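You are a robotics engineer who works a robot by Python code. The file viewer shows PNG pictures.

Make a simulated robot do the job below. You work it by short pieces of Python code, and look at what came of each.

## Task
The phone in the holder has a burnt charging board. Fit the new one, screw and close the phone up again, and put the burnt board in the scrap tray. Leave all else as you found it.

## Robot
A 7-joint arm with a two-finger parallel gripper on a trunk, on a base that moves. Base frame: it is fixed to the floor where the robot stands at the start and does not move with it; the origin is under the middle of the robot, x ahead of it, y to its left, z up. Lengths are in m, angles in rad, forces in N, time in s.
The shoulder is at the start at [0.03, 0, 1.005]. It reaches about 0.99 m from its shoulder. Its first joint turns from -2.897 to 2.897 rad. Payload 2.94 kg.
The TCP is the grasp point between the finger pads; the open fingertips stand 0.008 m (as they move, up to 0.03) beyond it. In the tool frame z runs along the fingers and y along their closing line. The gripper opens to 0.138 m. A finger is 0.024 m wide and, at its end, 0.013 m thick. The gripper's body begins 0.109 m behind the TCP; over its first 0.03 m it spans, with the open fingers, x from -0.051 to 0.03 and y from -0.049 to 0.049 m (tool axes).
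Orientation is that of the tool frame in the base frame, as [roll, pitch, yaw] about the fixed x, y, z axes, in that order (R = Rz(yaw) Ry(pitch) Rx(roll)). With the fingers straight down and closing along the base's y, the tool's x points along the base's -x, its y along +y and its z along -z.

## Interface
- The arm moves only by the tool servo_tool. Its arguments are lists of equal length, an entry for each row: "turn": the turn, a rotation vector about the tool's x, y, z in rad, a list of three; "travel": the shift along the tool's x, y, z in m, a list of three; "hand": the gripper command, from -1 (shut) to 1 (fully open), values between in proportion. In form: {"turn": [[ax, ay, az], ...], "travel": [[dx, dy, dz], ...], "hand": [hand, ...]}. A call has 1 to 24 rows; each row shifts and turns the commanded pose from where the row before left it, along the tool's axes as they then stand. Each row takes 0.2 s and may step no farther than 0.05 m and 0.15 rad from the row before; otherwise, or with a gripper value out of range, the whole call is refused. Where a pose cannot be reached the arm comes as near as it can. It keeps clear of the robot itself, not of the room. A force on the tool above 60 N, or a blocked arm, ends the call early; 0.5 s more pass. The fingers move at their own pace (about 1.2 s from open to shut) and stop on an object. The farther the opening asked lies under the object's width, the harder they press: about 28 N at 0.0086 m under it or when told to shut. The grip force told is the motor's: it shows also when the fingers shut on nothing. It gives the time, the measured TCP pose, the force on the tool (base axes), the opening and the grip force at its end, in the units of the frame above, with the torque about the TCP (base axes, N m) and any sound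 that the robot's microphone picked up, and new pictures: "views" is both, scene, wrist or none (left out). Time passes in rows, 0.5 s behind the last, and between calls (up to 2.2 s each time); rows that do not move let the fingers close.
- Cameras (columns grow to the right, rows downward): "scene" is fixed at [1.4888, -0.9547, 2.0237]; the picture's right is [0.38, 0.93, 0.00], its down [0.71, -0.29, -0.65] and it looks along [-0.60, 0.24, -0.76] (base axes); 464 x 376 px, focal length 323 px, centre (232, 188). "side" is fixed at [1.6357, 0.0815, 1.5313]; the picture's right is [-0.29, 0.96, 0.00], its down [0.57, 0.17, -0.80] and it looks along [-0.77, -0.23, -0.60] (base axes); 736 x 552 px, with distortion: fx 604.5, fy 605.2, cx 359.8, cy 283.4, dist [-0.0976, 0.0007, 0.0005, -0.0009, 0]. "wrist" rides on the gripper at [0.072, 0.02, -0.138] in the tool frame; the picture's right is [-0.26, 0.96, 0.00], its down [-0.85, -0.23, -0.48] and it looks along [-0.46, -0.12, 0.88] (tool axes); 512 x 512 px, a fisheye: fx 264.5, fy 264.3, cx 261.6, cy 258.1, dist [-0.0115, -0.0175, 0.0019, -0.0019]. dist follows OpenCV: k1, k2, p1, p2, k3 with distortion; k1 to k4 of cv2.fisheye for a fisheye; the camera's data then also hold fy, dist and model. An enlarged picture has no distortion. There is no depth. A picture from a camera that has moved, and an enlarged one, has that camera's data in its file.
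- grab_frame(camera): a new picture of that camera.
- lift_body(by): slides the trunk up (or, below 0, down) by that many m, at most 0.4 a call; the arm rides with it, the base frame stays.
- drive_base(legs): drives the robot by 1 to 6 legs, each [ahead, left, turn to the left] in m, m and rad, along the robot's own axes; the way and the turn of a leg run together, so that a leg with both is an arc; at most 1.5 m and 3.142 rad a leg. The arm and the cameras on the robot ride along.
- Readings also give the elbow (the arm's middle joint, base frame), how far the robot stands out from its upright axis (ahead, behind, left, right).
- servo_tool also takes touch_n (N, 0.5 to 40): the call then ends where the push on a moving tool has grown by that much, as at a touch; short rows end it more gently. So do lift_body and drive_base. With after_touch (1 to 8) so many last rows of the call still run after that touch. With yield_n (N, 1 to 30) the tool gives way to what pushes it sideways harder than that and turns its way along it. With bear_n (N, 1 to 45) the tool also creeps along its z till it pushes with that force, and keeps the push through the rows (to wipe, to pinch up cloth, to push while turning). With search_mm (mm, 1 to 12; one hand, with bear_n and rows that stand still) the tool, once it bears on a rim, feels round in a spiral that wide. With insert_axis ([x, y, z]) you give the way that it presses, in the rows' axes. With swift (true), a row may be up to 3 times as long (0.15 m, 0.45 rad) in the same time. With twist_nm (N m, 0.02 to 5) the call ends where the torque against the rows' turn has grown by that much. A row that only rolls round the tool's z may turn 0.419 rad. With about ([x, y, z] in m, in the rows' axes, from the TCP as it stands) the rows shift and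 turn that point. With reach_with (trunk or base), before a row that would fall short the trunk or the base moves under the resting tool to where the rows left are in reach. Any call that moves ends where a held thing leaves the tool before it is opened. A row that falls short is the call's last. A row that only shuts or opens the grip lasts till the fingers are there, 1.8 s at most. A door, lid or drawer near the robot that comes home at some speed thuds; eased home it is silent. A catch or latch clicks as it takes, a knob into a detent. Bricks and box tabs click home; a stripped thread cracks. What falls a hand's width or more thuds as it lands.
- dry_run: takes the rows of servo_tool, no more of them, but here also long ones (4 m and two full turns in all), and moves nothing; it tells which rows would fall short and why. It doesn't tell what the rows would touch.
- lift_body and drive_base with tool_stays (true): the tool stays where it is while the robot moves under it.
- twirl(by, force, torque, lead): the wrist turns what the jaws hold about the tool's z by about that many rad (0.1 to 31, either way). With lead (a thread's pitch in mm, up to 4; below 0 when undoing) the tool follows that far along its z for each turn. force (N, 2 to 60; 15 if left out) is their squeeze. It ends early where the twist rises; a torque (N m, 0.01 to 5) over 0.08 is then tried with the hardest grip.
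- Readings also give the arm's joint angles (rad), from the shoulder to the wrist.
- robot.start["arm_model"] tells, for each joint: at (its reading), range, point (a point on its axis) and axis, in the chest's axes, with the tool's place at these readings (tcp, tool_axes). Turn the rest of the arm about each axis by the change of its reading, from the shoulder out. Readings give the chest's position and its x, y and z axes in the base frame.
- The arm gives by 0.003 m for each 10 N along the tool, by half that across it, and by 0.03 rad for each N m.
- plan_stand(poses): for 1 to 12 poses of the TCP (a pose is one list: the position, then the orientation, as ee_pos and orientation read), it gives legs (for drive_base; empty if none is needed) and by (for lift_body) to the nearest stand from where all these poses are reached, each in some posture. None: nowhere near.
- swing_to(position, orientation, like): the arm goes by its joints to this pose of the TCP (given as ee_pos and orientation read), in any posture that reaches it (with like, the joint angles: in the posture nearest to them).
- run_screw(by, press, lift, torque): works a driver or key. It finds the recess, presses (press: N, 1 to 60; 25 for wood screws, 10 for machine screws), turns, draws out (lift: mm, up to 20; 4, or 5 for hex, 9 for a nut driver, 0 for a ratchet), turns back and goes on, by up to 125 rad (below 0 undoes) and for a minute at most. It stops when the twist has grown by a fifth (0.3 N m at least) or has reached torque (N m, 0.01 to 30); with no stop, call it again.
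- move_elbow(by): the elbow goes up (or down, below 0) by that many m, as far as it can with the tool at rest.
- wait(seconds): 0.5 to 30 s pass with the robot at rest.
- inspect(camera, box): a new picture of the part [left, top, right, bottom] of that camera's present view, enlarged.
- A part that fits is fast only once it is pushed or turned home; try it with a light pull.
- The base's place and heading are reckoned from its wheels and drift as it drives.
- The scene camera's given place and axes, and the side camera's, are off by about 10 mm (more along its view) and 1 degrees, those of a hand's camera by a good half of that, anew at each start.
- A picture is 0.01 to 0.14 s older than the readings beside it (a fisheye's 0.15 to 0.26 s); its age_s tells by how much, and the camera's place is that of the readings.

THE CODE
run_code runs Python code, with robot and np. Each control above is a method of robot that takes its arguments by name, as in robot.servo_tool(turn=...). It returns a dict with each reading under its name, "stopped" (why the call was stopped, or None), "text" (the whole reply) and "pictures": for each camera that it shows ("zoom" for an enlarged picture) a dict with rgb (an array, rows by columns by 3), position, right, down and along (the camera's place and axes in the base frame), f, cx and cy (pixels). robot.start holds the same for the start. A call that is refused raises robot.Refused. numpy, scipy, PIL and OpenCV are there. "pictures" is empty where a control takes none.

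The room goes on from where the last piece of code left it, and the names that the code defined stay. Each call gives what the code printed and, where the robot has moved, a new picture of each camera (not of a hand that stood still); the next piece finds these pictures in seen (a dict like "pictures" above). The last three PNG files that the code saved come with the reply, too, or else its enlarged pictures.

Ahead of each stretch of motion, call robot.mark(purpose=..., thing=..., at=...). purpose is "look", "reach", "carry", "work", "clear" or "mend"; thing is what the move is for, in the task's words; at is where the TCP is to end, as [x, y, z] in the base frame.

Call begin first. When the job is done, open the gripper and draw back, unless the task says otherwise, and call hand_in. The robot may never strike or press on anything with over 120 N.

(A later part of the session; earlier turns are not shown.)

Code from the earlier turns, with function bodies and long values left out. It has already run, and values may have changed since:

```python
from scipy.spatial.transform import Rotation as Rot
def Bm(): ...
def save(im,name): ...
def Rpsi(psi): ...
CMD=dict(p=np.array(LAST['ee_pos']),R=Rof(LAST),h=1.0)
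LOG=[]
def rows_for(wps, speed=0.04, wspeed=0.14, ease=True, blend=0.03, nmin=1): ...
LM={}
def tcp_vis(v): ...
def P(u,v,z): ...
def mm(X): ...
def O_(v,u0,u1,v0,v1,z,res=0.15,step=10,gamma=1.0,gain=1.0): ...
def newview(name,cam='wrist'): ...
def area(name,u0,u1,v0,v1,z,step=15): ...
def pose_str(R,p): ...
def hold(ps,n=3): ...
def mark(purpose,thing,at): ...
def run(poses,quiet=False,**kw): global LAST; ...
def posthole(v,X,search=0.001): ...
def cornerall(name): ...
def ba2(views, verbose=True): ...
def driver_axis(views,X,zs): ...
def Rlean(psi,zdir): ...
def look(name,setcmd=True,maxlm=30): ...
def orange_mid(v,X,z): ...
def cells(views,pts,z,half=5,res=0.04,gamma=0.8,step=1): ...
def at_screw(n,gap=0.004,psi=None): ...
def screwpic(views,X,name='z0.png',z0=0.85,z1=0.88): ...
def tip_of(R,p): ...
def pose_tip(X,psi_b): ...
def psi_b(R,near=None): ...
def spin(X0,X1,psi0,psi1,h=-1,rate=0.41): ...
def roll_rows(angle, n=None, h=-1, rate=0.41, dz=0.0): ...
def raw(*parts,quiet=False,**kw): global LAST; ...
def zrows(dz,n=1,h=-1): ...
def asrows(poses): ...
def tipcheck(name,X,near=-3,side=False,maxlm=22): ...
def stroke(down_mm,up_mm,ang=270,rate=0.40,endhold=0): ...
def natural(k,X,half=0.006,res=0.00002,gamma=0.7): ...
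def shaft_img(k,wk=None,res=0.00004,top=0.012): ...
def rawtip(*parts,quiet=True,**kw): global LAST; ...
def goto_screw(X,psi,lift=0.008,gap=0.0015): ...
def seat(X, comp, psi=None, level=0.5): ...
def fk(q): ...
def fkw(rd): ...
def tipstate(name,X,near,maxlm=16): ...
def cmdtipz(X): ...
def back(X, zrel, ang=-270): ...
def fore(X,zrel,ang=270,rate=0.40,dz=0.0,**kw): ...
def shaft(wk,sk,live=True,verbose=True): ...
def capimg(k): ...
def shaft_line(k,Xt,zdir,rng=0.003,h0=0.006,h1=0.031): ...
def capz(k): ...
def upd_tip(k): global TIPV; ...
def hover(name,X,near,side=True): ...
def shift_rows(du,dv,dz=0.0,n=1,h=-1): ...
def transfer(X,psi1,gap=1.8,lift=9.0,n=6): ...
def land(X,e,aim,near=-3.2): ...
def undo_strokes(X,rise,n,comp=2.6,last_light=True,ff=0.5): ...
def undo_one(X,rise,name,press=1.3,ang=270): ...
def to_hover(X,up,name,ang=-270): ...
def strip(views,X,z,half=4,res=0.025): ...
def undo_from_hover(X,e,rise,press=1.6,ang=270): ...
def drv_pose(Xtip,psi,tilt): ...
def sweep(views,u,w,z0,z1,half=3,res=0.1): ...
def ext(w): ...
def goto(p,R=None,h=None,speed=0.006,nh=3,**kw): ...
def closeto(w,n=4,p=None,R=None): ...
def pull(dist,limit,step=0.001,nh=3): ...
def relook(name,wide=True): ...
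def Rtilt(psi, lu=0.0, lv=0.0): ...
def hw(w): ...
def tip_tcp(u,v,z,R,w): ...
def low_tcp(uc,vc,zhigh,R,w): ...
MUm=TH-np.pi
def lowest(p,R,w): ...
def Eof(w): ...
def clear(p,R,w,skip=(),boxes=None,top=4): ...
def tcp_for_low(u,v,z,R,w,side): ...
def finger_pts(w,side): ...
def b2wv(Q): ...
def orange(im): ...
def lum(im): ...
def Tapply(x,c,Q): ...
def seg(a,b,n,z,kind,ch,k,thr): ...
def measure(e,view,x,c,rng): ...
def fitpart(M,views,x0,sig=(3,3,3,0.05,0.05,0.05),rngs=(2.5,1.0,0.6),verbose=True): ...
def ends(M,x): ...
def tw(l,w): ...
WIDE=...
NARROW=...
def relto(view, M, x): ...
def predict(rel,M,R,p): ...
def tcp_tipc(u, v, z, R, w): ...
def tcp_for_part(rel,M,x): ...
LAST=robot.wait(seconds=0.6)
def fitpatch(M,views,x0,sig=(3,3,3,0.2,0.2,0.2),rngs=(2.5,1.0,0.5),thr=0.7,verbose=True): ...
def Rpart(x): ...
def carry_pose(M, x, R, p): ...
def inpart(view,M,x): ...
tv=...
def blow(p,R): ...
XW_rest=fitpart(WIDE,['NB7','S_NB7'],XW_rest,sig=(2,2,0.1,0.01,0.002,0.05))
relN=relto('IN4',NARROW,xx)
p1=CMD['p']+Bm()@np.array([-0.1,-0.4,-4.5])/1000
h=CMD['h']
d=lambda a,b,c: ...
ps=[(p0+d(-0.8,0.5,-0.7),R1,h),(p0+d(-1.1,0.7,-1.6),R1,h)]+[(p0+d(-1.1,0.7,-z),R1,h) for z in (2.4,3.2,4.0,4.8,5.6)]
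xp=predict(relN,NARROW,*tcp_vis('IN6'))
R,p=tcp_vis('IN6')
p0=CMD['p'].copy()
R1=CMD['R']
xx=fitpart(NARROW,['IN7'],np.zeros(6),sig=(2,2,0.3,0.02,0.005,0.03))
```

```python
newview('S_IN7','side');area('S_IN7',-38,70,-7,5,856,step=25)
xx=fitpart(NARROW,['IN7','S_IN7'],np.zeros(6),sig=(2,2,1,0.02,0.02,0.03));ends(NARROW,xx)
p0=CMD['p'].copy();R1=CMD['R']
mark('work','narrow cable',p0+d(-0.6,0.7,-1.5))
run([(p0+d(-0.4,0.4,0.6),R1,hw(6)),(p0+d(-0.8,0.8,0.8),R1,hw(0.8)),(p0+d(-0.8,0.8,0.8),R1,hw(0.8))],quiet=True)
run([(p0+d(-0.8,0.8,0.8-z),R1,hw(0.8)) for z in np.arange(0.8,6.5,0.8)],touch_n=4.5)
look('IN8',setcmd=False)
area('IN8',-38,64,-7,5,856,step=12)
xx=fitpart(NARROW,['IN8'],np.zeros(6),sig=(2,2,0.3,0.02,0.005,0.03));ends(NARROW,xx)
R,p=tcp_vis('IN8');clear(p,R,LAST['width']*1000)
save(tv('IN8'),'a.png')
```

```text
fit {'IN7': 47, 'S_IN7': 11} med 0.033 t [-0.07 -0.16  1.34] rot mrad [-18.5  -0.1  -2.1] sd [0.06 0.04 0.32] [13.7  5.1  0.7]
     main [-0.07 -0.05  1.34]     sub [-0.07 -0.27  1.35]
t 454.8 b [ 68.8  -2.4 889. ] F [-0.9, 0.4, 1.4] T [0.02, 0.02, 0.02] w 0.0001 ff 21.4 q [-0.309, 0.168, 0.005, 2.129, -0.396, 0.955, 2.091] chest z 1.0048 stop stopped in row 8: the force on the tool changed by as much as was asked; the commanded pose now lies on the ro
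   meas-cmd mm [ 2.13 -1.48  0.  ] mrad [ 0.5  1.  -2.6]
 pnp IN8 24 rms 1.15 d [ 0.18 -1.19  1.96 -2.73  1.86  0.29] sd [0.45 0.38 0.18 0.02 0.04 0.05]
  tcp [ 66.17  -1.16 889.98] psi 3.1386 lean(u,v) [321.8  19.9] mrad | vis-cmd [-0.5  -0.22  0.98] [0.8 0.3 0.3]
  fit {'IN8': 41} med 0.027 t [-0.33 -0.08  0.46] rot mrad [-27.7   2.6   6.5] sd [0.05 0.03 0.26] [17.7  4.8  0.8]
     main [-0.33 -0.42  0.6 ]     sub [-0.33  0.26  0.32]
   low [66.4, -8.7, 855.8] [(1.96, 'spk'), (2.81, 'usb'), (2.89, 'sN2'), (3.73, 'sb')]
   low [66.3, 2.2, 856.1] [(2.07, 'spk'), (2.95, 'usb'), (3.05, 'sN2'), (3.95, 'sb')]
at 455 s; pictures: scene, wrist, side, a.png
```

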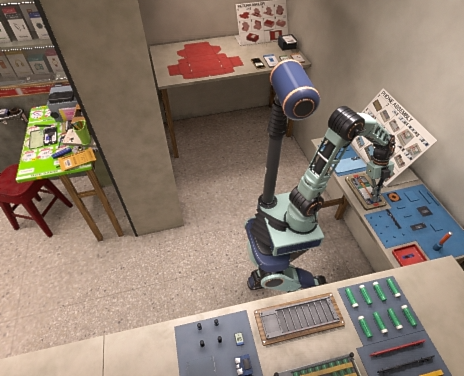

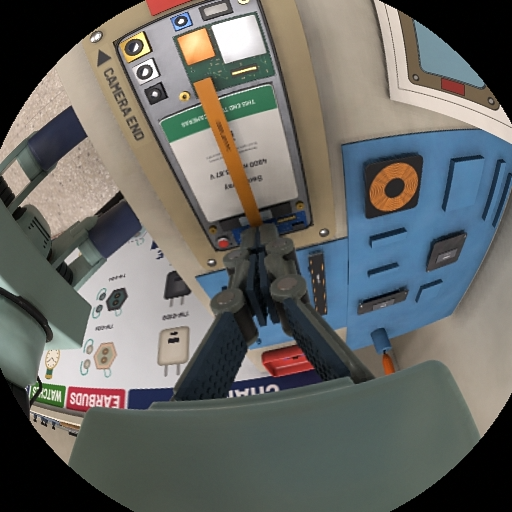

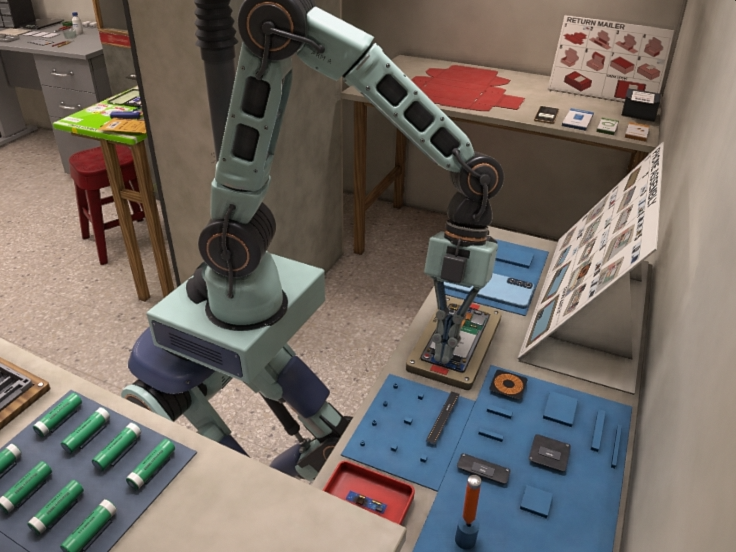

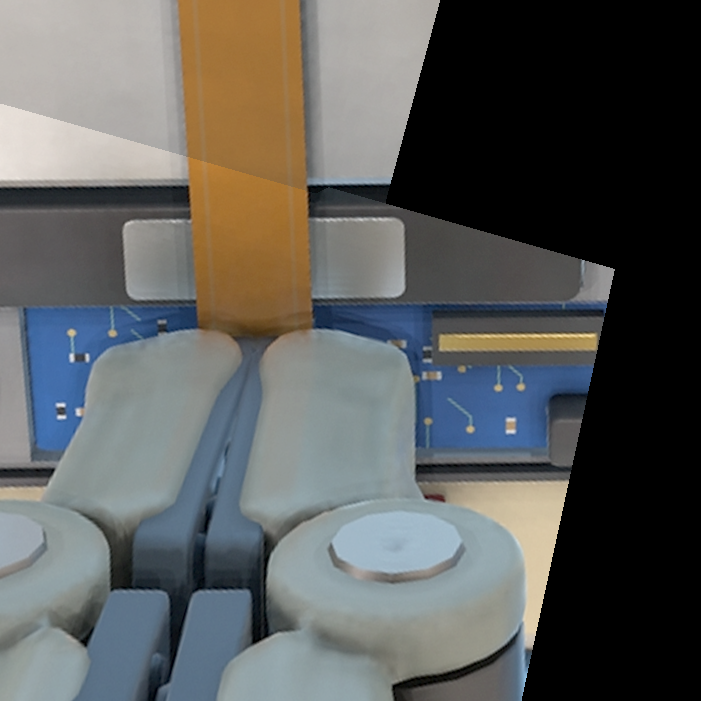

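```python
for ks in (['CO9'],['CW1'],['CN1'],['CN2'],['CO9','S_open3'],['CN1','CO9'],['IN7'],['IN7','S_IN7'],['IN8']):
    try:
        xx=fitpart(NARROW,ks,np.zeros(6),sig=(2,2,1,0.02,0.02,0.03));ends(NARROW,xx)
    except Exception as e: print(ks,e)
newview('S_IN8','side');area('S_IN8',-38,70,-7,5,856,step=25)
xx=fitpart(NARROW,['IN8','S_IN8'],np.zeros(6),sig=(2,2,1,0.02,0.02,0.03));ends(NARROW,xx)
for l,_ in LOG:
    if 'heard' in l: print(l['clock'],l['heard'],l['wrist_force'],mm(np.array(l['ee_pos'])),l['width'])
im=[natural(k,P(-36,-1,855),0.009,0.00004) for k in ('CN1','IN7','IN8')]
save(np.hstack(im),'a.png')
```

```text
fit {'CO9': 41} med 0.015 t [0.02 0.38 0.64] rot mrad [-14.8  -2.4   0.6] sd [0.14 0.29 0.77] [13.4 11.9  4.3]
     main [0.02 0.34 0.52]     sub [0.02 0.41 0.77]
  fit {'CW1': 39} med 0.037 t [ 0.79  0.07 -0.98] rot mrad [ 0.4 -1.6  1.7] sd [0.63 0.02 0.55] [15.6 15.7  0.6]
     main [ 0.79 -0.02 -1.06]     sub [ 0.79  0.16 -0.89]
  fit {'CN1': 47} med 0.028 t [-0.15 -0.04  0.44] rot mrad [ 3.3  0.3 27.4] sd [0.07 0.06 0.39] [12.5  6.   1. ]
     main [-0.13 -1.47  0.45]     sub [-0.17  1.38  0.43]
  fit {'CN2': 31} med 0.042 t [-0.26 -0.    0.93] rot mrad [-3.6  8.1 25.3] sd [0.08 0.06 0.41] [12.7  6.1  1. ]
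     main [-0.24 -1.32  1.35]     sub [-0.28  1.31  0.5 ]
  fit {'CO9': 41, 'S_open3': 47} med 0.029 t [0.14 0.18 0.16] rot mrad [-19.7   6.   -2.6] sd [0.03 0.02 0.05] [6.8 1.  0.5]
     main [0.14 0.32 0.47]     sub [ 0.14  0.05 -0.16]
  fit {'CN1': 42, 'CO9': 41} med 0.046 t [ 0.07 -0.17 -0.71] rot mrad [-10.9 -96.8  37.7] sd [0.04 0.03 0.1 ] [8.7 3.1 1. ]
     main [ 0.35 -2.17 -5.74]     sub [-0.21  1.8   4.28]
  fit {'IN7': 48} med 0.023 t [-0.17 -0.1   1.89] rot mrad [-13.1   7.3  -2.7] sd [0.06 0.04 0.35] [13.3  5.4  0.7]
     main [-0.17  0.05  2.27]     sub [-0.17 -0.24  1.51]
  fit {'IN7': 47, 'S_IN7': 11} med 0.033 t [-0.07 -0.16  1.34] rot mrad [-18.5  -0.1  -2.1] sd [0.06 0.04 0.32] [13.7  5.1  0.7]
     main [-0.07 -0.05  1.34]     sub [-0.07 -0.27  1.35]
  fit {'IN8': 41} med 0.019 t [-0.59  0.06  1.66] rot mrad [-10.8  31.6   3.5] sd [0.09 0.06 0.45] [19.  11.4  1.5]
     main [-0.57 -0.12  3.31]     sub [-0.62  0.23  0.02]
  fit {'IN8': 41, 'S_IN8': 7} med 0.024 t [-0.54  0.05  1.51] rot mrad [-17.9  25.2   4. ] sd [0.04 0.04 0.34] [17.5  6.8  0.9]
     main [-0.53 -0.15  2.83]     sub [-0.56  0.24  0.2 ]
19.7 pop [-0.1, 0.4, -0.1] [ -0.84   0.02 904.  ] 0.0803
300.9 pop [-0.6, -0.1, 0.2] [ 68.48  -0.95 894.1 ] 0.0708
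331.6 pop [-0.3, -0.1, 0.0] [-33.21  10.81 894.9 ] 0.0525
347.3 pop [-0.5, -0.5, -0.3] [ 13.95 -22.93 890.6 ] 0.0257
382.8 pop, pop [-0.6, 0.2, 0.6] [-33.84  21.64 896.6 ] 0.0142
392.6 snap [1.3, 2.5, 2.3] [ 67.68  -0.36 888.8 ] 0.0091
394.4 pop [-0.5, 0.0, -0.2] [ 68.79  -0.29 896.9 ] 0.0091
407.2 pop [-0.3, -0.3, 0.5] [ 80.86   0.11 897.5 ] 0.0088
434.7 snap [0.1, -0.9, 2.8] [ 82.93  -0.18 886.3 ] 0.0092
437.5 pop [1.0, 0.0, -1.0] [ 81.41   0.5  887.1 ] 0.0133
449.4 snap [0.1, -0.4, 0.9] [ 69.1   -2.37 887.9 ] 0.0091
at 455 s; pictures: a.png
```

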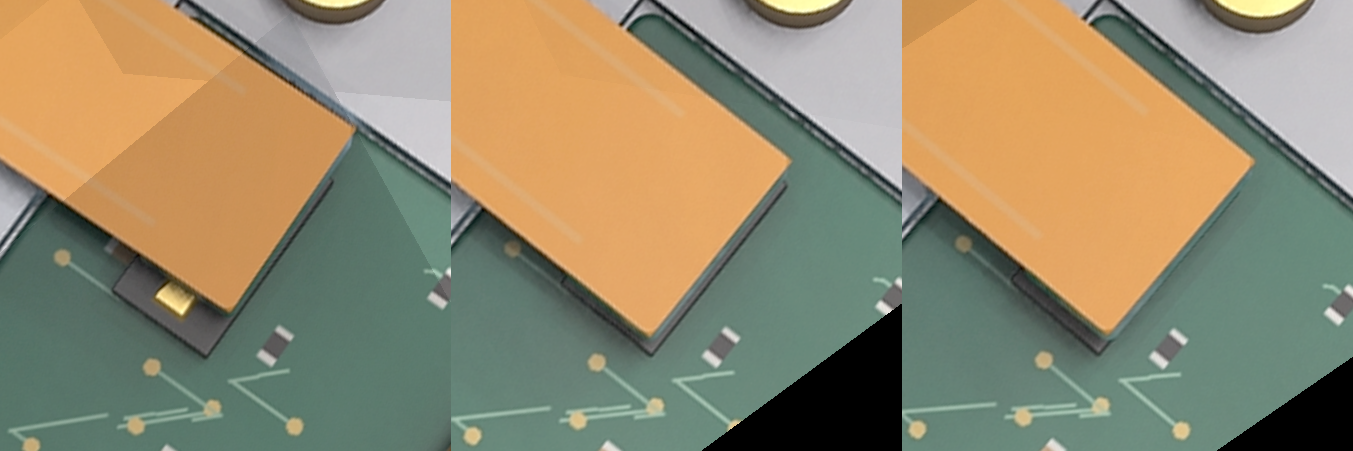

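```python
ims=[]
for k in ('CO9','CN1','IN5','IN6','IN7','IN8'):
    try:
        im=O_(k,-42,74,-13,11,855.5,res=0.09,step=20,gamma=1.0)
        ims.append(np.array(im))
    except Exception as e: print(k,e)
save(np.vstack(ims),'a.png')
```

```text
at 455 s; pictures: a.png
```

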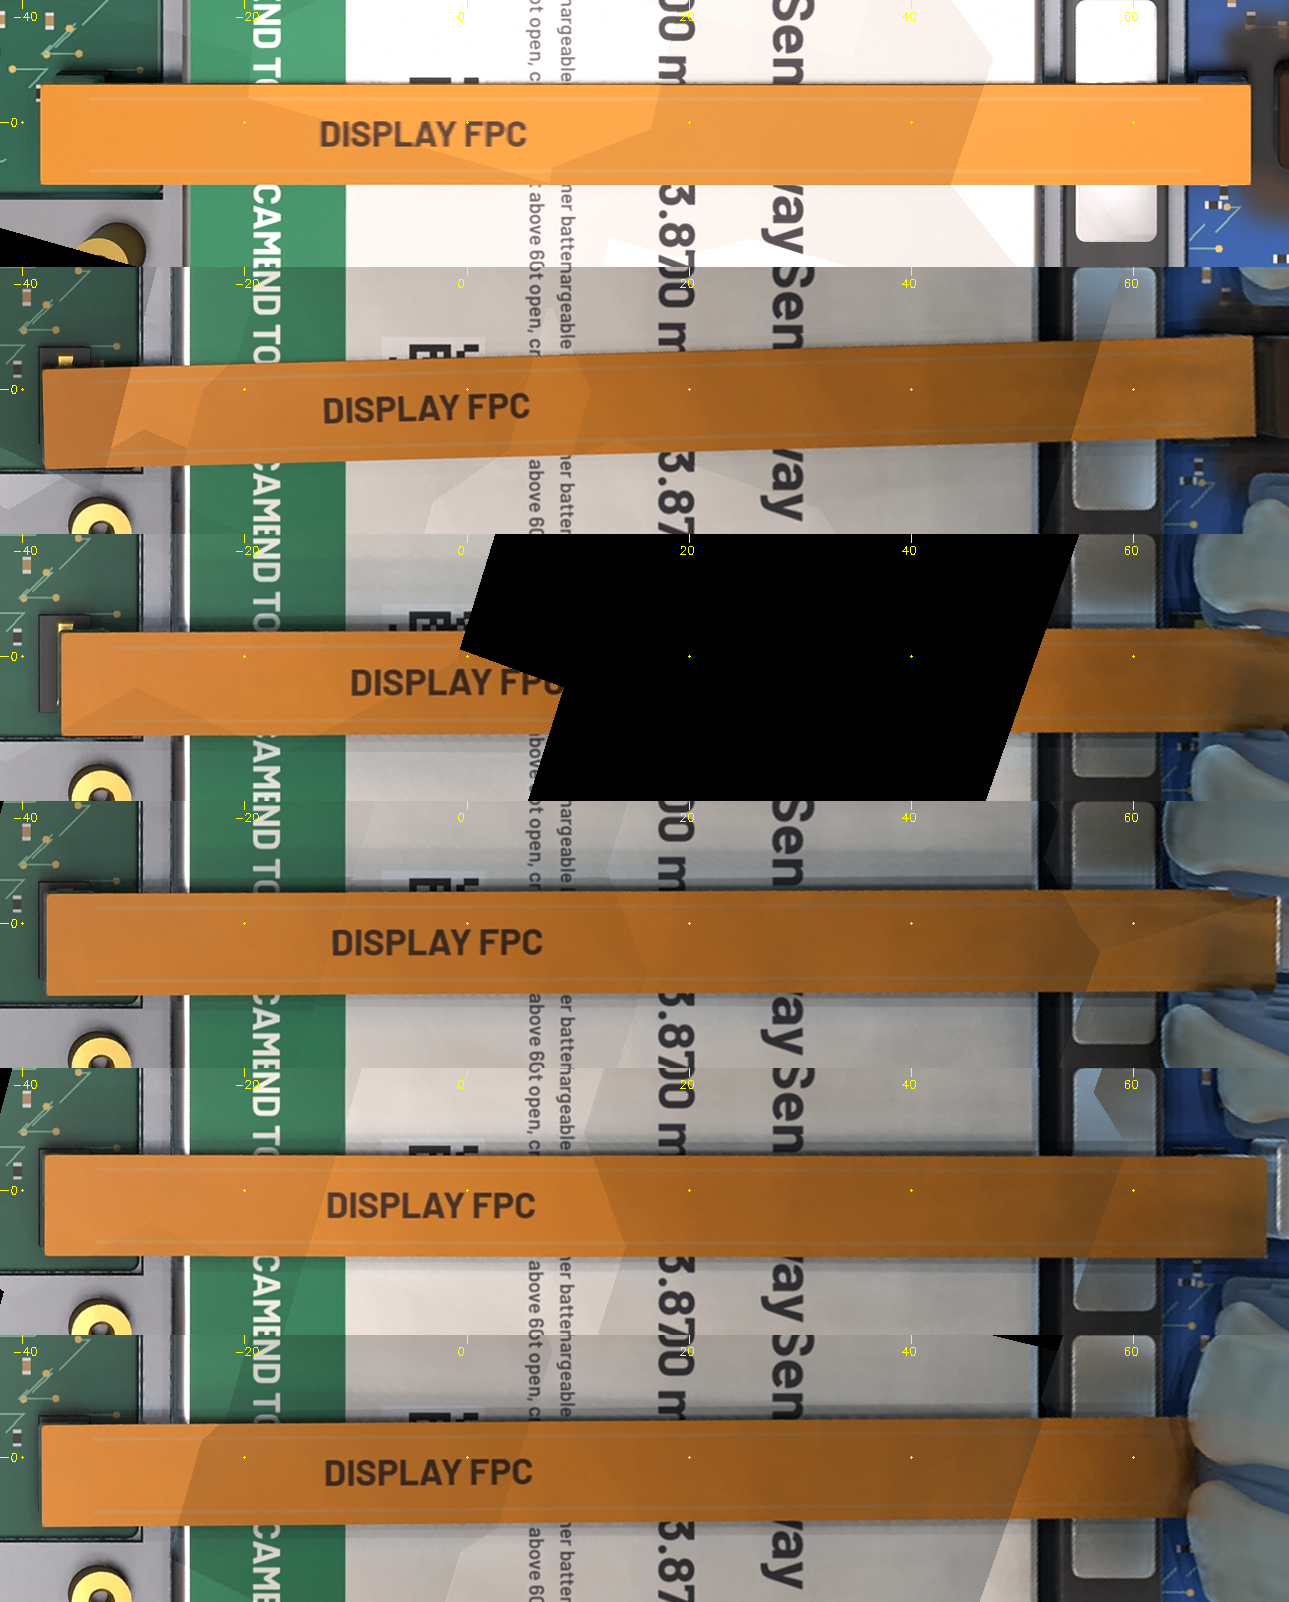

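```python
R,p=tcp_vis('IN8');CMD.update(p=p,R=R)
R1=Rtilt(MUm,0.32);h=hw(3.5)
pt=tcp_tipc(16.2,-1,859.6,R1,3.0);print(mm(pt))
mark('work','narrow cable',pt-d(0,0,3.6))
ps=rows_for([(p+d(-1,0,5.0),R1,h),(pt+d(3,0,1.5),R1,h),(pt,R1,h)],speed=0.012,blend=0.004)
run(hold(ps))
look('IN9')
area('IN9',-38,10,-7,5,857,step=12)
clear(CMD['p'],CMD['R'],LAST['width']*1000)
xx=fitpart(NARROW,['IN9'],np.array([0,0,1.4,0,0,0]),sig=(2,2,0.3,0.02,0.02,0.03));ends(NARROW,xx)
save(tv('IN9'),'a.png')
```

```text
[ 15.94  -1.   894.02]
t 456.8 b [ 16.9  -0.5 892.8] F [-0.5, 0.4, -0.1] T [0.02, 0.0, -0.02] w 0.0028 ff 0.1 q [-0.38, 0.215, 0.052, 2.053, -0.36, 1.031, 2.169] chest z 1.0048 stop 
    mean force : [0.04, -0.25, -0.02]
   meas-cmd mm [ 1.    0.47 -1.22] mrad [-3.4 -3.   0.1]
 pnp IN9 22 rms 0.73 d [ 2.08 -1.14  2.89 -1.98  0.56  0.51] sd [0.55 0.41 0.22 0.03 0.04 0.05]
  tcp [ 14.93  -0.4  893.47] psi -3.1378 lean(u,v) [316.4  -0.3] mrad | vis-cmd [-1.02  0.6  -0.55] [-1.4 -2.   3.3]
   low [15.5, -4.8, 859.1] [(3.58, 'bat'), (7.18, 'frame'), (21.04, 'spk'), (23.23, 'rimM')]
   low [15.4, 8.8, 859.1] [(3.56, 'bat'), (7.16, 'frame'), (21.07, 'spk'), (24.04, 'rimP')]
  fit {'IN9': 24} med 0.025 t [-0.5  -0.03  1.45] rot mrad [ -6.7  20.6 -12.9] sd [0.35 0.05 0.28] [15.8 14.3  2.2]
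     main [-0.48  0.65  2.52]     sub [-0.51 -0.7   0.38]
at 457 s; pictures: scene, wrist, side, a.png
```

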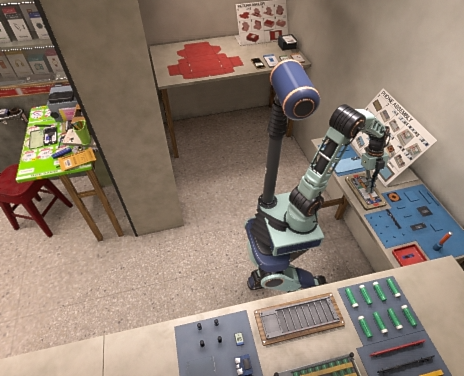

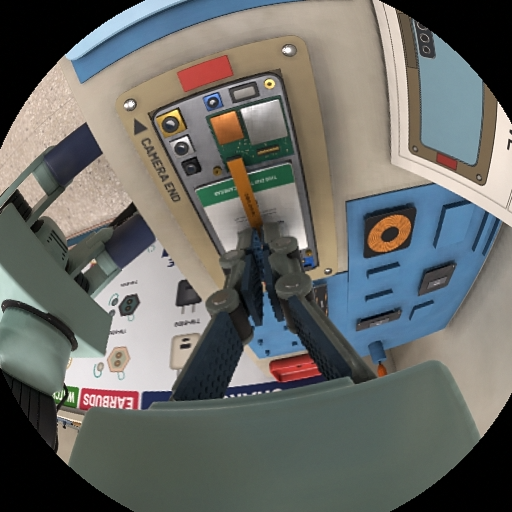

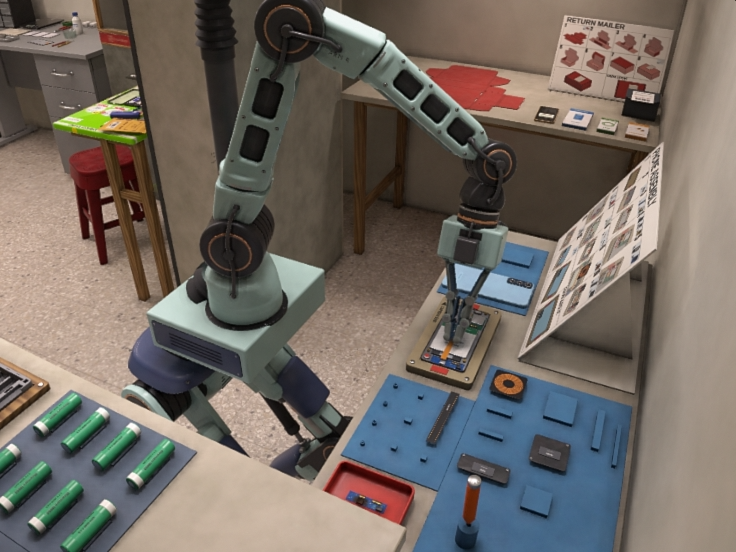

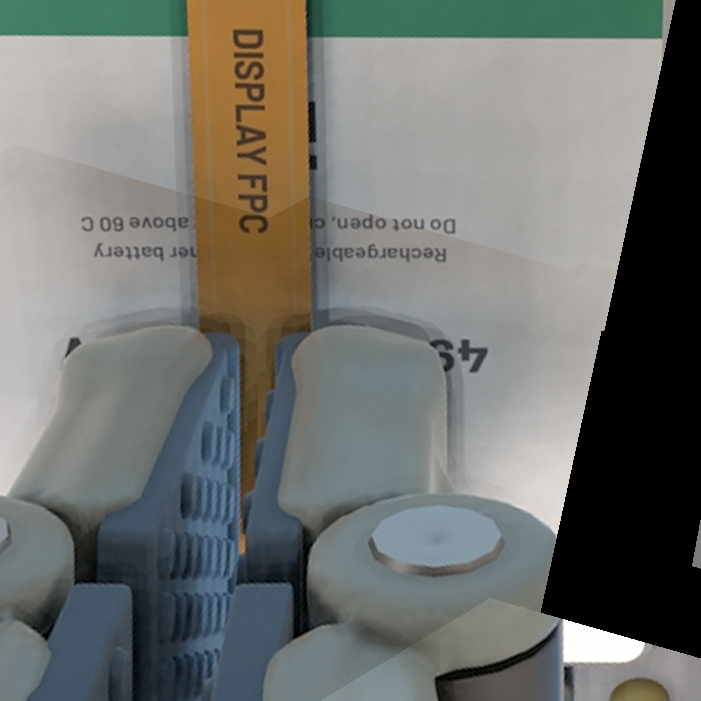

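```python
p0=CMD['p'].copy();R1=CMD['R'];h=CMD['h']
run([(p0+d(0.4,-0.5,-z),R1,h) for z in np.arange(0.9,7.5,0.9)],touch_n=5)
look('IN10',setcmd=False)
area('IN10',-38,10,-7,5,856,step=12)
R,p=tcp_vis('IN10');clear(p,R,LAST['width']*1000)
xx=fitpart(NARROW,['IN10'],np.array([0,0,0.,0,0,0]),sig=(2,2,0.3,0.02,0.02,0.03));ends(NARROW,xx)
save(tv('IN10'),'a.png')
```

```text
t 458.6 b [ 17.5  -1.9 891.2] F [-0.3, 0.1, 0.2] T [0.01, 0.01, 0.02] w 0.0028 ff 0.0 q [-0.38, 0.216, 0.052, 2.059, -0.361, 1.025, 2.169] chest z 1.0048 stop stopped in row 6: the force on the tool changed by as much as was asked; the commanded pose now lies on the ro
    heard : snap
   meas-cmd mm [ 2.22 -0.96  0.  ] mrad [-2.  -1.1 -3.2]
 pnp IN10 21 rms 0.83 d [ 1.88 -0.3   1.94 -1.85  0.48 -0.63] sd [0.57 0.44 0.24 0.03 0.04 0.05]
  tcp [ 15.82  -1.18 890.72] psi -3.1378 lean(u,v) [316.4  -1.1] mrad | vis-cmd [ 0.49 -0.28 -0.48] [-0.8  0.  -0.2]
   low [16.3, -5.7, 856.3] [(0.84, 'bat'), (4.44, 'frame'), (18.89, 'spk'), (21.51, 'rimM')]
   low [16.3, 7.9, 856.3] [(0.81, 'bat'), (4.41, 'frame'), (18.92, 'spk'), (23.87, 'rimP')]
  fit {'IN10': 24} med 0.035 t [-0.79  0.11  0.03] rot mrad [ -7.   21.4 -13.1] sd [0.35 0.05 0.28] [16.  14.1  2.2]
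     main [-0.78  0.8   1.15]     sub [-0.81 -0.57 -1.08]
at 459 s; pictures: scene, wrist, side, a.png
```

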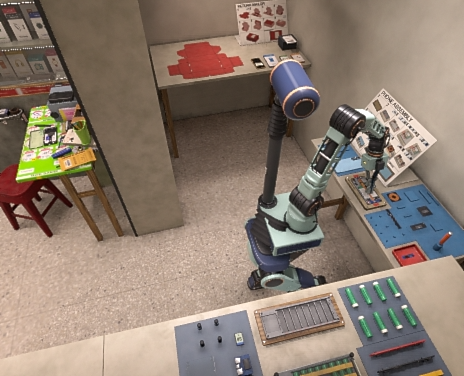

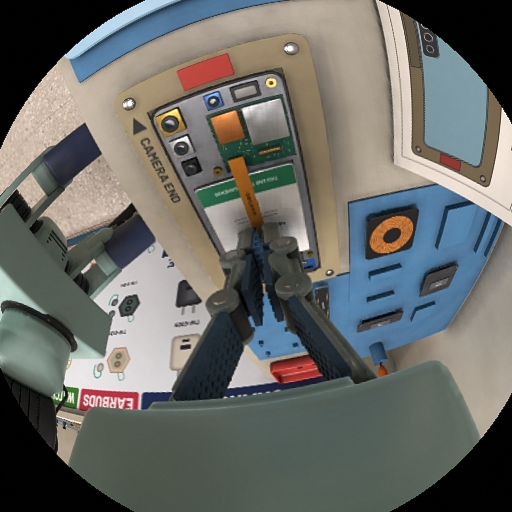

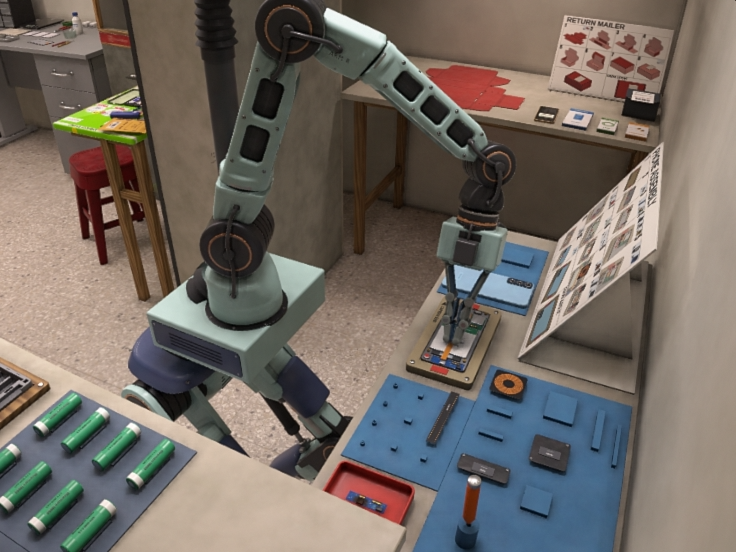

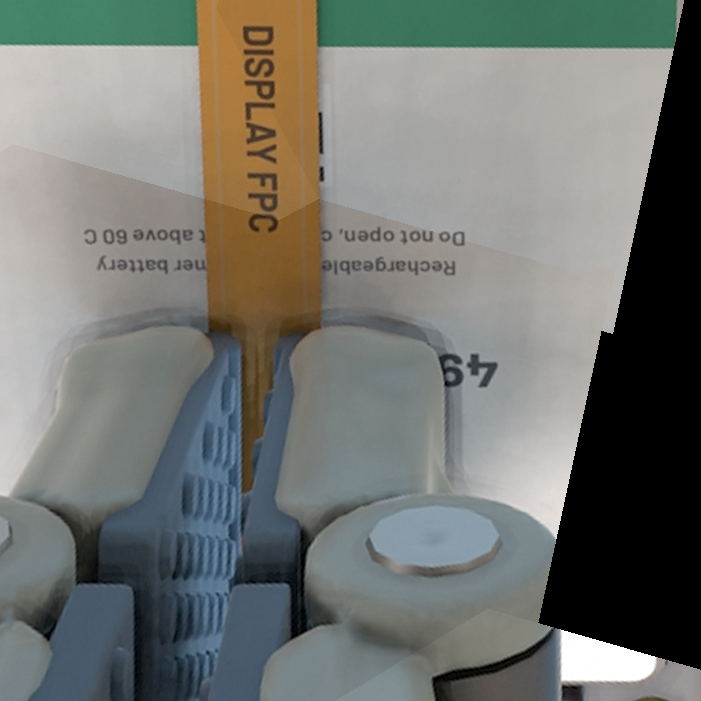

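```python
for n in LM:
    if n.startswith('k_s4') or n.startswith('k_s5'): LM[n]['off']=False
print(WIDE['c'],XW_rest,Eof(14),Eof(19))
cW=WIDE['c']+XW_rest[:3]
Rg=Rpsi(MUm+XW_rest[5]);zg=cW[2]-3.7+Eof(13.9)+0.15
pg=P(cW[0],cW[1],zg);ph=pg+d(0,0,9)
print(mm(pg))
R,p=tcp_vis('IN10');CMD.update(p=p,R=R)
mark('reach','wide cable',pg)
Rm_=Rtilt(MUm,0.27)
ps=rows_for([(p+d(4,1,17),Rm_,hw(6)),(P(cW[0]-22,cW[1]-4,905),Rg,hw(20)),(ph,Rg,hw(20))],speed=0.024,blend=0.014)
print(len(ps),[round(lowest(q[0],q[1],15),1) for q in ps],[round(mm(q[0])[0]) for q in ps])
run(hold(ps))
look('IW1');newview('S_IW1','side')
area('IW1',122,165,27,45,844.7,step=12);area('S_IW1',122,232,27,45,844.7,step=25)
xw=fitpart(WIDE,['IW1','S_IW1'],XW_rest,sig=(2,2,0.1,0.005,0.003,0.03))
area('S_IW1',-38,70,-7,5,856,step=25);area('IW1',-38,70,-7,5,856,step=12)
xx=fitpart(NARROW,['IW1','S_IW1'],np.zeros(6),sig=(2,2,0.5,0.02,0.02,0.03));ends(NARROW,xx)
save(tv('IW1'),'a.png');save(np.array(O_('S_IW1',-45,85,-15,35,855.9,res=0.12,step=20)),'b.png')
```

```text
[ 16.2   19.9  855.95] [161.0279  15.9626 -11.1735  -0.0019   0.0016  -0.0295] 34.09885476395092 34.55503081291733
[177.23  35.86 875.32]
10 [np.float64(865.5), np.float64(871.7), np.float64(871.5), np.float64(871.3), np.float64(871.2), np.float64(871.1), np.float64(871.2), np.float64(865.1), np.float64(855.0), np.float64(850.5)] [18, 35, 56, 78, 99, 121, 142, 161, 172, 177]
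t 461.2 b [180.   33.5 883.7] F [0.9, 0.4, 0.2] T [0.01, 0.0, 0.0] w 0.02 ff 0.0 q [0.075, 0.253, -0.134, 1.988, 0.045, 0.909, 1.325] chest z 1.0048 stop 
    mean force : [-0.04, 0.11, -0.62]
   meas-cmd mm [ 2.76 -2.38 -0.62] mrad [-5.5  3.2 -0.3]
 pnp IW1 23 rms 0.72 d [-0.29 -0.35  0.74 -0.92  1.79  0.53] sd [0.56 0.66 0.27 0.04 0.05 0.05]
  tcp [178.59  34.95 883.95] psi 3.1121 lean(u,v) [-3.4 -6.1] mrad | vis-cmd [ 1.37 -0.92 -0.36] [-6.1  3.4 -0. ]
  fit {'IW1': 46, 'S_IW1': 41} med 0.044 t [160.89  15.94 -10.98] rot mrad [ -4.7   4.8 -28.9] sd [0.03 0.01 0.05] [4.6 1.2 0.4]
  fit {'IW1': 26, 'S_IW1': 0} med 0.007 t [0.25 0.26 0.22] rot mrad [-19.3 -15.9  -5.2] sd [0.19 0.17 0.46] [11.7 14.9  5.3]
     main [ 0.26  0.52 -0.62]     sub [ 0.24 -0.    1.05]
at 461 s; pictures: scene, wrist, side, a.png, b.png
```

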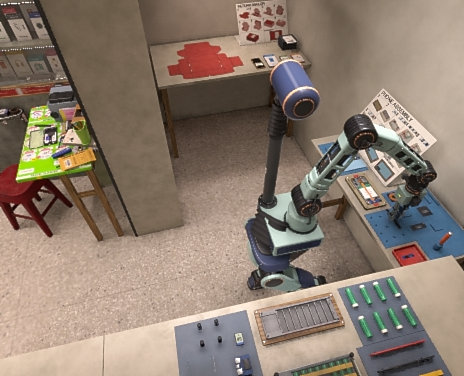

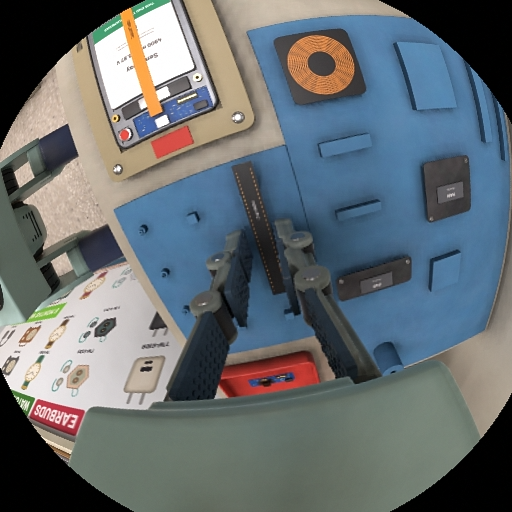

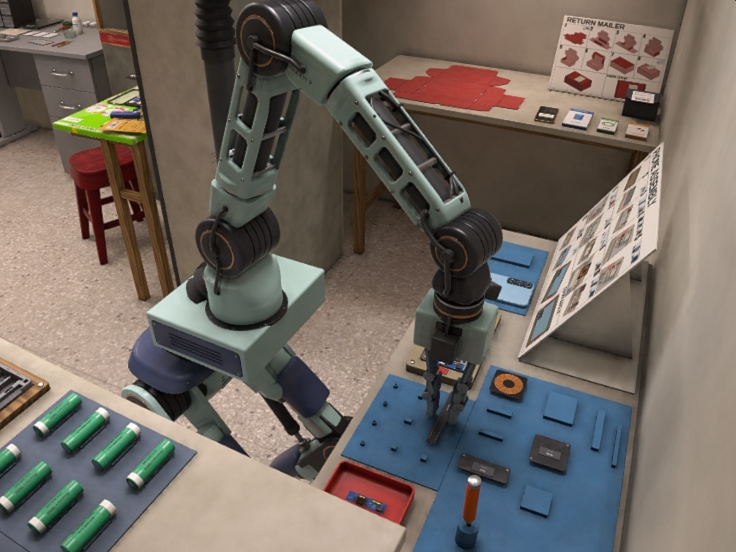

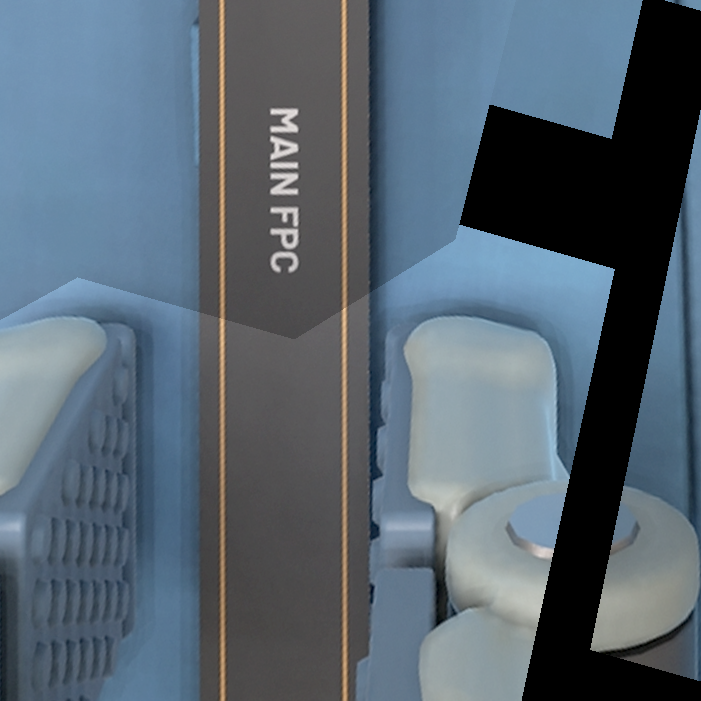

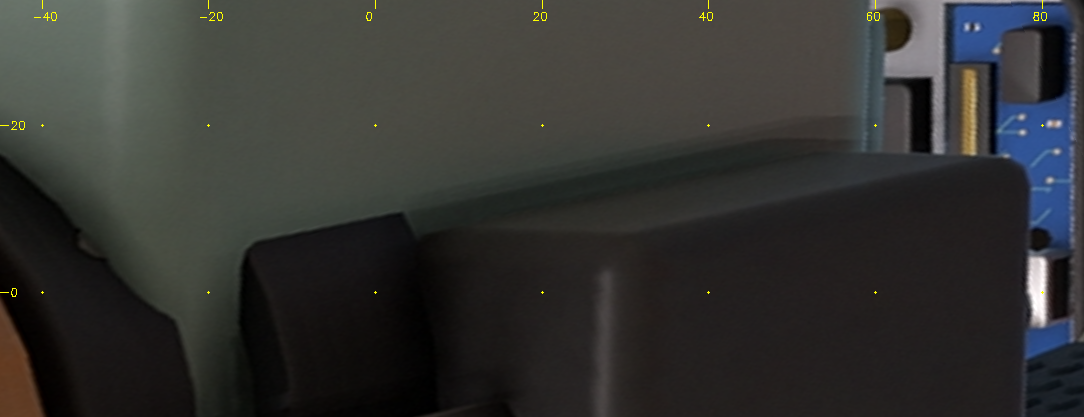

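```python
pg=P(177.1,35.85,875.4)
goto(pg,Rg,speed=0.005,touch_n=4)
look('IW2',setcmd=False)
R,p=tcp_vis('IW2');print(np.round((p-pg)@Bm()*1000,2))
save(tv('IW2'),'a.png')
```

```text
t 462.8 b [177.9  35.6 873.9] F [-0.2, 0.6, 0.0] T [-0.02, -0.02, -0.02] w 0.02 ff 0.0 q [0.072, 0.264, -0.133, 2.002, 0.047, 0.876, 1.326] chest z 1.0048 stop 
    mean force : [0.01, -0.17, -0.25]
   meas-cmd mm [ 0.75 -0.27 -1.5 ] mrad [ 4.6 -0.1 -2.3]
 pnp IW2 22 rms 0.77 d [ 0.27 -0.23  2.44 -0.61  1.32  1.44] sd [0.62 0.69 0.28 0.04 0.04 0.05]
  tcp [177.23  36.4  875.53] psi 3.1126 lean(u,v) [-0.3  3.4] mrad | vis-cmd [0.13 0.55 0.13] [3.4 0.3 0.5]
[0.13 0.55 0.13]
at 463 s; pictures: scene, wrist, side, a.png
```

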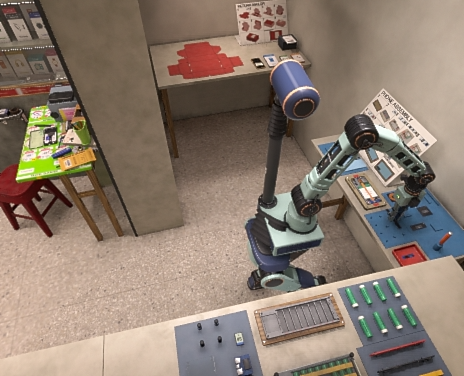

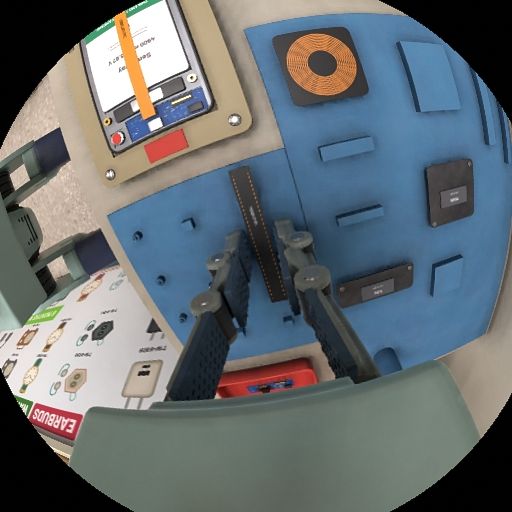

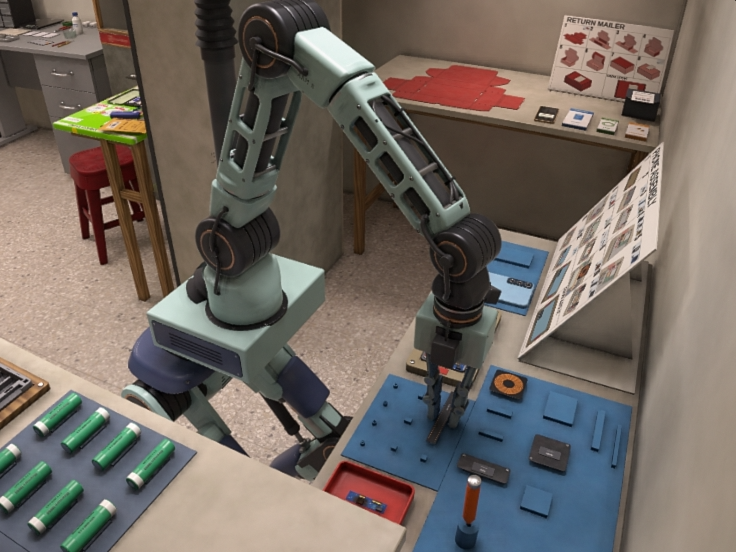

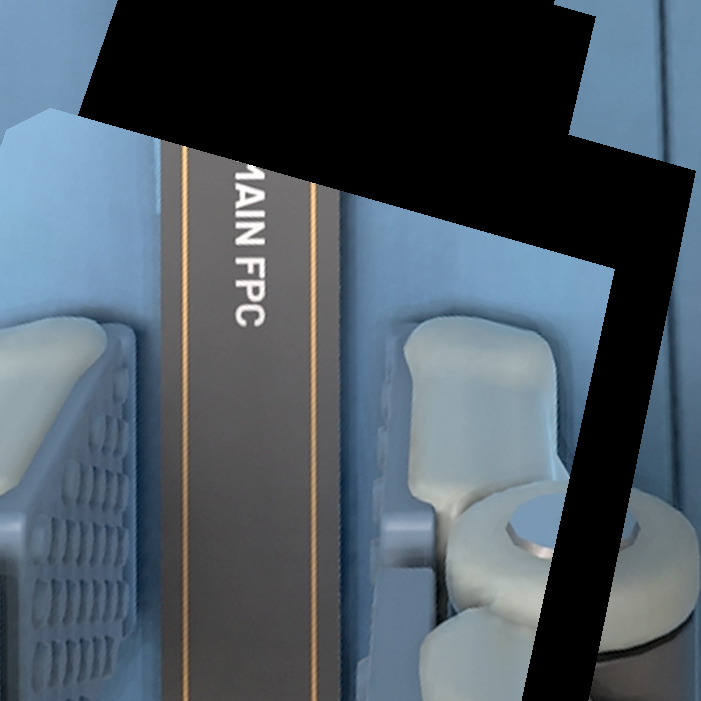

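```python
pc=CMD['p']+d(0,-0.6,-0.1)
run([(pc,CMD['R'],hw(9.3))]*5)
print(LAST['width'],LAST['finger_force'])
if 0.012<LAST['width']<0.0155:
    mark('carry','wide cable',P(16.2,19.9,890.4))
    run(hold([(pc+d(0,0,1.5),CMD['R'],CMD['h']),(pc+d(-0.3,0,4.5),CMD['R'],CMD['h']),(pc+d(-0.5,0,6),CMD['R'],CMD['h'])]))
    look('IW3');newview('S_IW3','side')
    x0=xw+np.r_[(CMD['p']-tcp_vis('IW2')[1])@Bm()*1000,0,0,0]
    area('IW3',122,165,27,45,850.7,step=12);area('S_IW3',122,232,27,45,850.7,step=25)
    xx=fitpart(WIDE,['IW3','S_IW3'],x0,sig=(2,2,1,0.05,0.03,0.03));print(np.round(x0,3))
    save(tv('IW3'),'a.png')
```

```text
t 464.4 b [177.8  35.6 873.9] F [-0.2, 0.2, 0.3] T [-0.01, -0.03, 0.0] w 0.0142 ff 11.6 q [0.072, 0.264, -0.133, 2.002, 0.047, 0.876, 1.326] chest z 1.0048 stop 
    mean force : [-0.32, 0.21, 0.04]
   meas-cmd mm [ 0.65  0.32 -1.4 ] mrad [ 4.6 -0.1 -2.3]
0.0142 11.6
t 465.7 b [177.8  34.  880.9] F [-1.4, 0.4, 0.2] T [0.0, 0.03, -0.01] w 0.0142 ff 11.2 q [0.072, 0.251, -0.134, 2.0, 0.045, 0.888, 1.328] chest z 1.0048 stop 
    mean force : [0.1, 0.02, 0.04]
   meas-cmd mm [ 1.2  -1.29 -0.4 ] mrad [ 4.6 -0.1 -2.3]
 pnp IW3 21 rms 0.74 d [ 0.23 -0.56  1.95 -0.82  1.27 -0.24] sd [0.58 0.72 0.28 0.04 0.05 0.05]
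  tcp [176.94  35.25 880.66] psi 3.1125 lean(u,v) [0.1 2.9] mrad | vis-cmd [ 0.34  0.   -0.64] [ 2.9 -0.1  0.4]
  fit {'IW3': 41, 'S_IW3': 35} med 0.021 t [160.78  15.33  -5.22] rot mrad [-19.9  -0.6 -31.1] sd [0.05 0.03 0.16] [12.2  3.   0.5]
[160.596  14.803  -5.852  -0.005   0.005  -0.029]
at 466 s; pictures: scene, wrist, side, a.png
```

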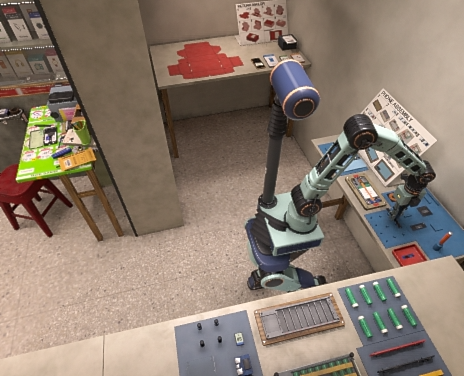

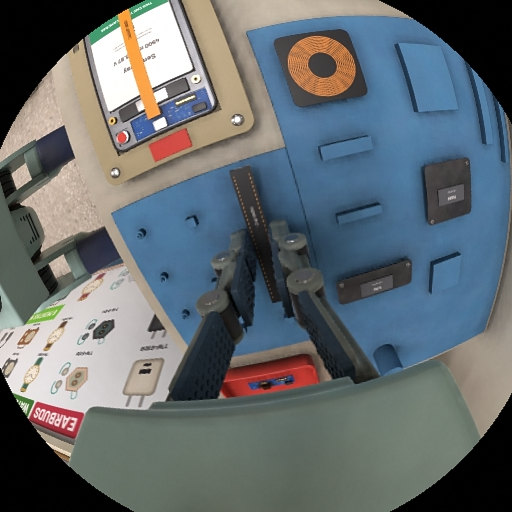

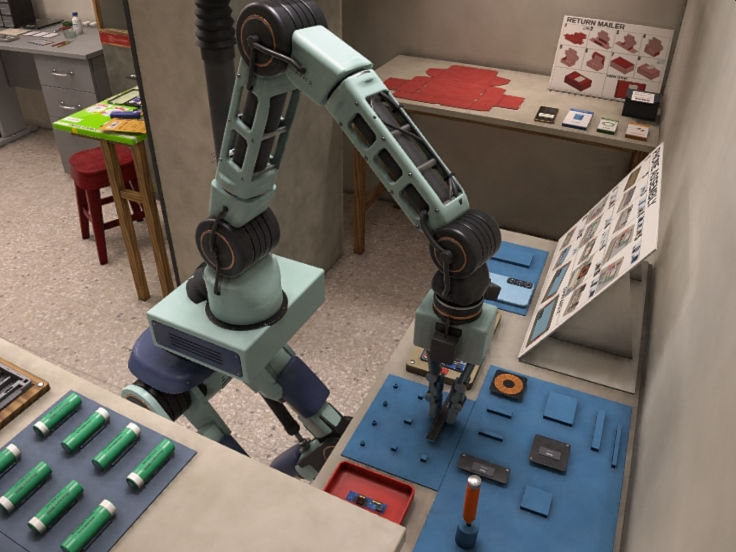

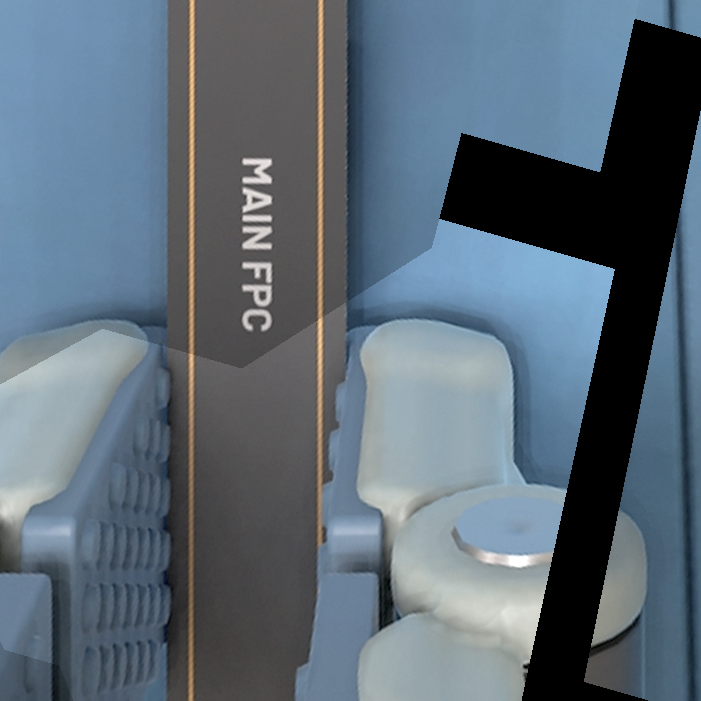

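```python
relW=relto('IW3',WIDE,xx)
xx2=xx.copy();xx2[3]=0.0;relW=relto('IW3',WIDE,xx2)
Rh,ph=tcp_for_part(relW,WIDE,np.array([0.3,0,8.0,0,0,0.]));print(pose_str(Rh,ph))
p=CMD['p'].copy();b0=mm(p);h=CMD['h']
ps=rows_for([(P(b0[0]-6,b0[1]-1,900),CMD['R'],h),(P(mm(ph)[0]+12,mm(ph)[1],900),Rh,h),(ph,Rh,h)],speed=0.018,blend=0.012)
print(len(ps),[mm(q[0]).round(0).tolist() for q in ps])
run(hold(ps))
look('IW4');newview('S_IW4','side')
xp=predict(relW,WIDE,*tcp_vis('IW4'));print(np.round(xp,3))
area('IW4',-38,70,12,28,856+xp[2],step=12);area('S_IW4',-38,70,12,28,856+xp[2],step=25)
xx=fitpart(WIDE,['IW4','S_IW4'],xp,sig=(2,2,1,0.05,0.03,0.03));ends(WIDE,xx)
area('IW4',-38,10,-7,5,856,step=12);area('S_IW4',-38,70,-7,5,856,step=25)
xn=fitpart(NARROW,['IW4','S_IW4'],np.zeros(6),sig=(2,2,0.5,0.02,0.02,0.03));ends(NARROW,xn)
save(tv('IW4'),'a.png')
```

```text
tcp [ 16.47  19.93 893.88] psi -3.1396 lean(u,v) [-0.6  2.9] mrad
12 [[174.0, 35.0, 889.0], [166.0, 34.0, 900.0], [149.0, 32.0, 900.0], [132.0, 30.0, 900.0], [116.0, 29.0, 900.0], [99.0, 27.0, 900.0], [82.0, 25.0, 900.0], [65.0, 24.0, 900.0], [49.0, 22.0, 900.0], [32.0, 20.0, 900.0], [21.0, 20.0, 896.0], [16.0, 20.0, 894.0]]
t 468.8 b [ 18.   21.3 894.2] F [-0.6, -0.5, 0.0] T [-0.03, 0.0, -0.01] w 0.0142 ff 12.3 q [-0.201, 0.18, 0.003, 2.053, 0.0, 0.902, 1.737] chest z 1.0048 stop 
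    mean force : [-0.14, 0.34, 0.11]
   meas-cmd mm [1.53 1.34 0.32] mrad [ 3.7  0.4 -9.8]
 pnp IW4 33 rms 0.94 d [ 0.11 -1.68  2.78 -0.43  0.16  0.4 ] sd [0.46 0.28 0.16 0.02 0.04 0.03]
  tcp [ 17.83  21.38 893.91] psi 3.1376 lean(u,v) [-0.6  7.9] mrad | vis-cmd [1.36 1.46 0.03] [ 5.   0.1 -6. ]
[ 1.657  1.606  8.03   0.005  0.    -0.006]
  fit {'IW4': 40, 'S_IW4': 36} med 0.022 t [1.57 1.65 8.29] rot mrad [-29.6   4.7  -3.9] sd [0.03 0.01 0.05] [9.5 0.9 0.4]
     main [1.57 1.85 8.53]     sub [1.57 1.44 8.05]
  fit {'IW4': 25, 'S_IW4': 26} med 0.040 t [-0.35  0.2   0.38] rot mrad [ -9.8  17.5 -14.5] sd [0.11 0.08 0.34] [13.4  8.2  1.9]
     main [-0.34  0.96  1.29]     sub [-0.36 -0.56 -0.52]
at 469 s; pictures: scene, wrist, side, a.png
```

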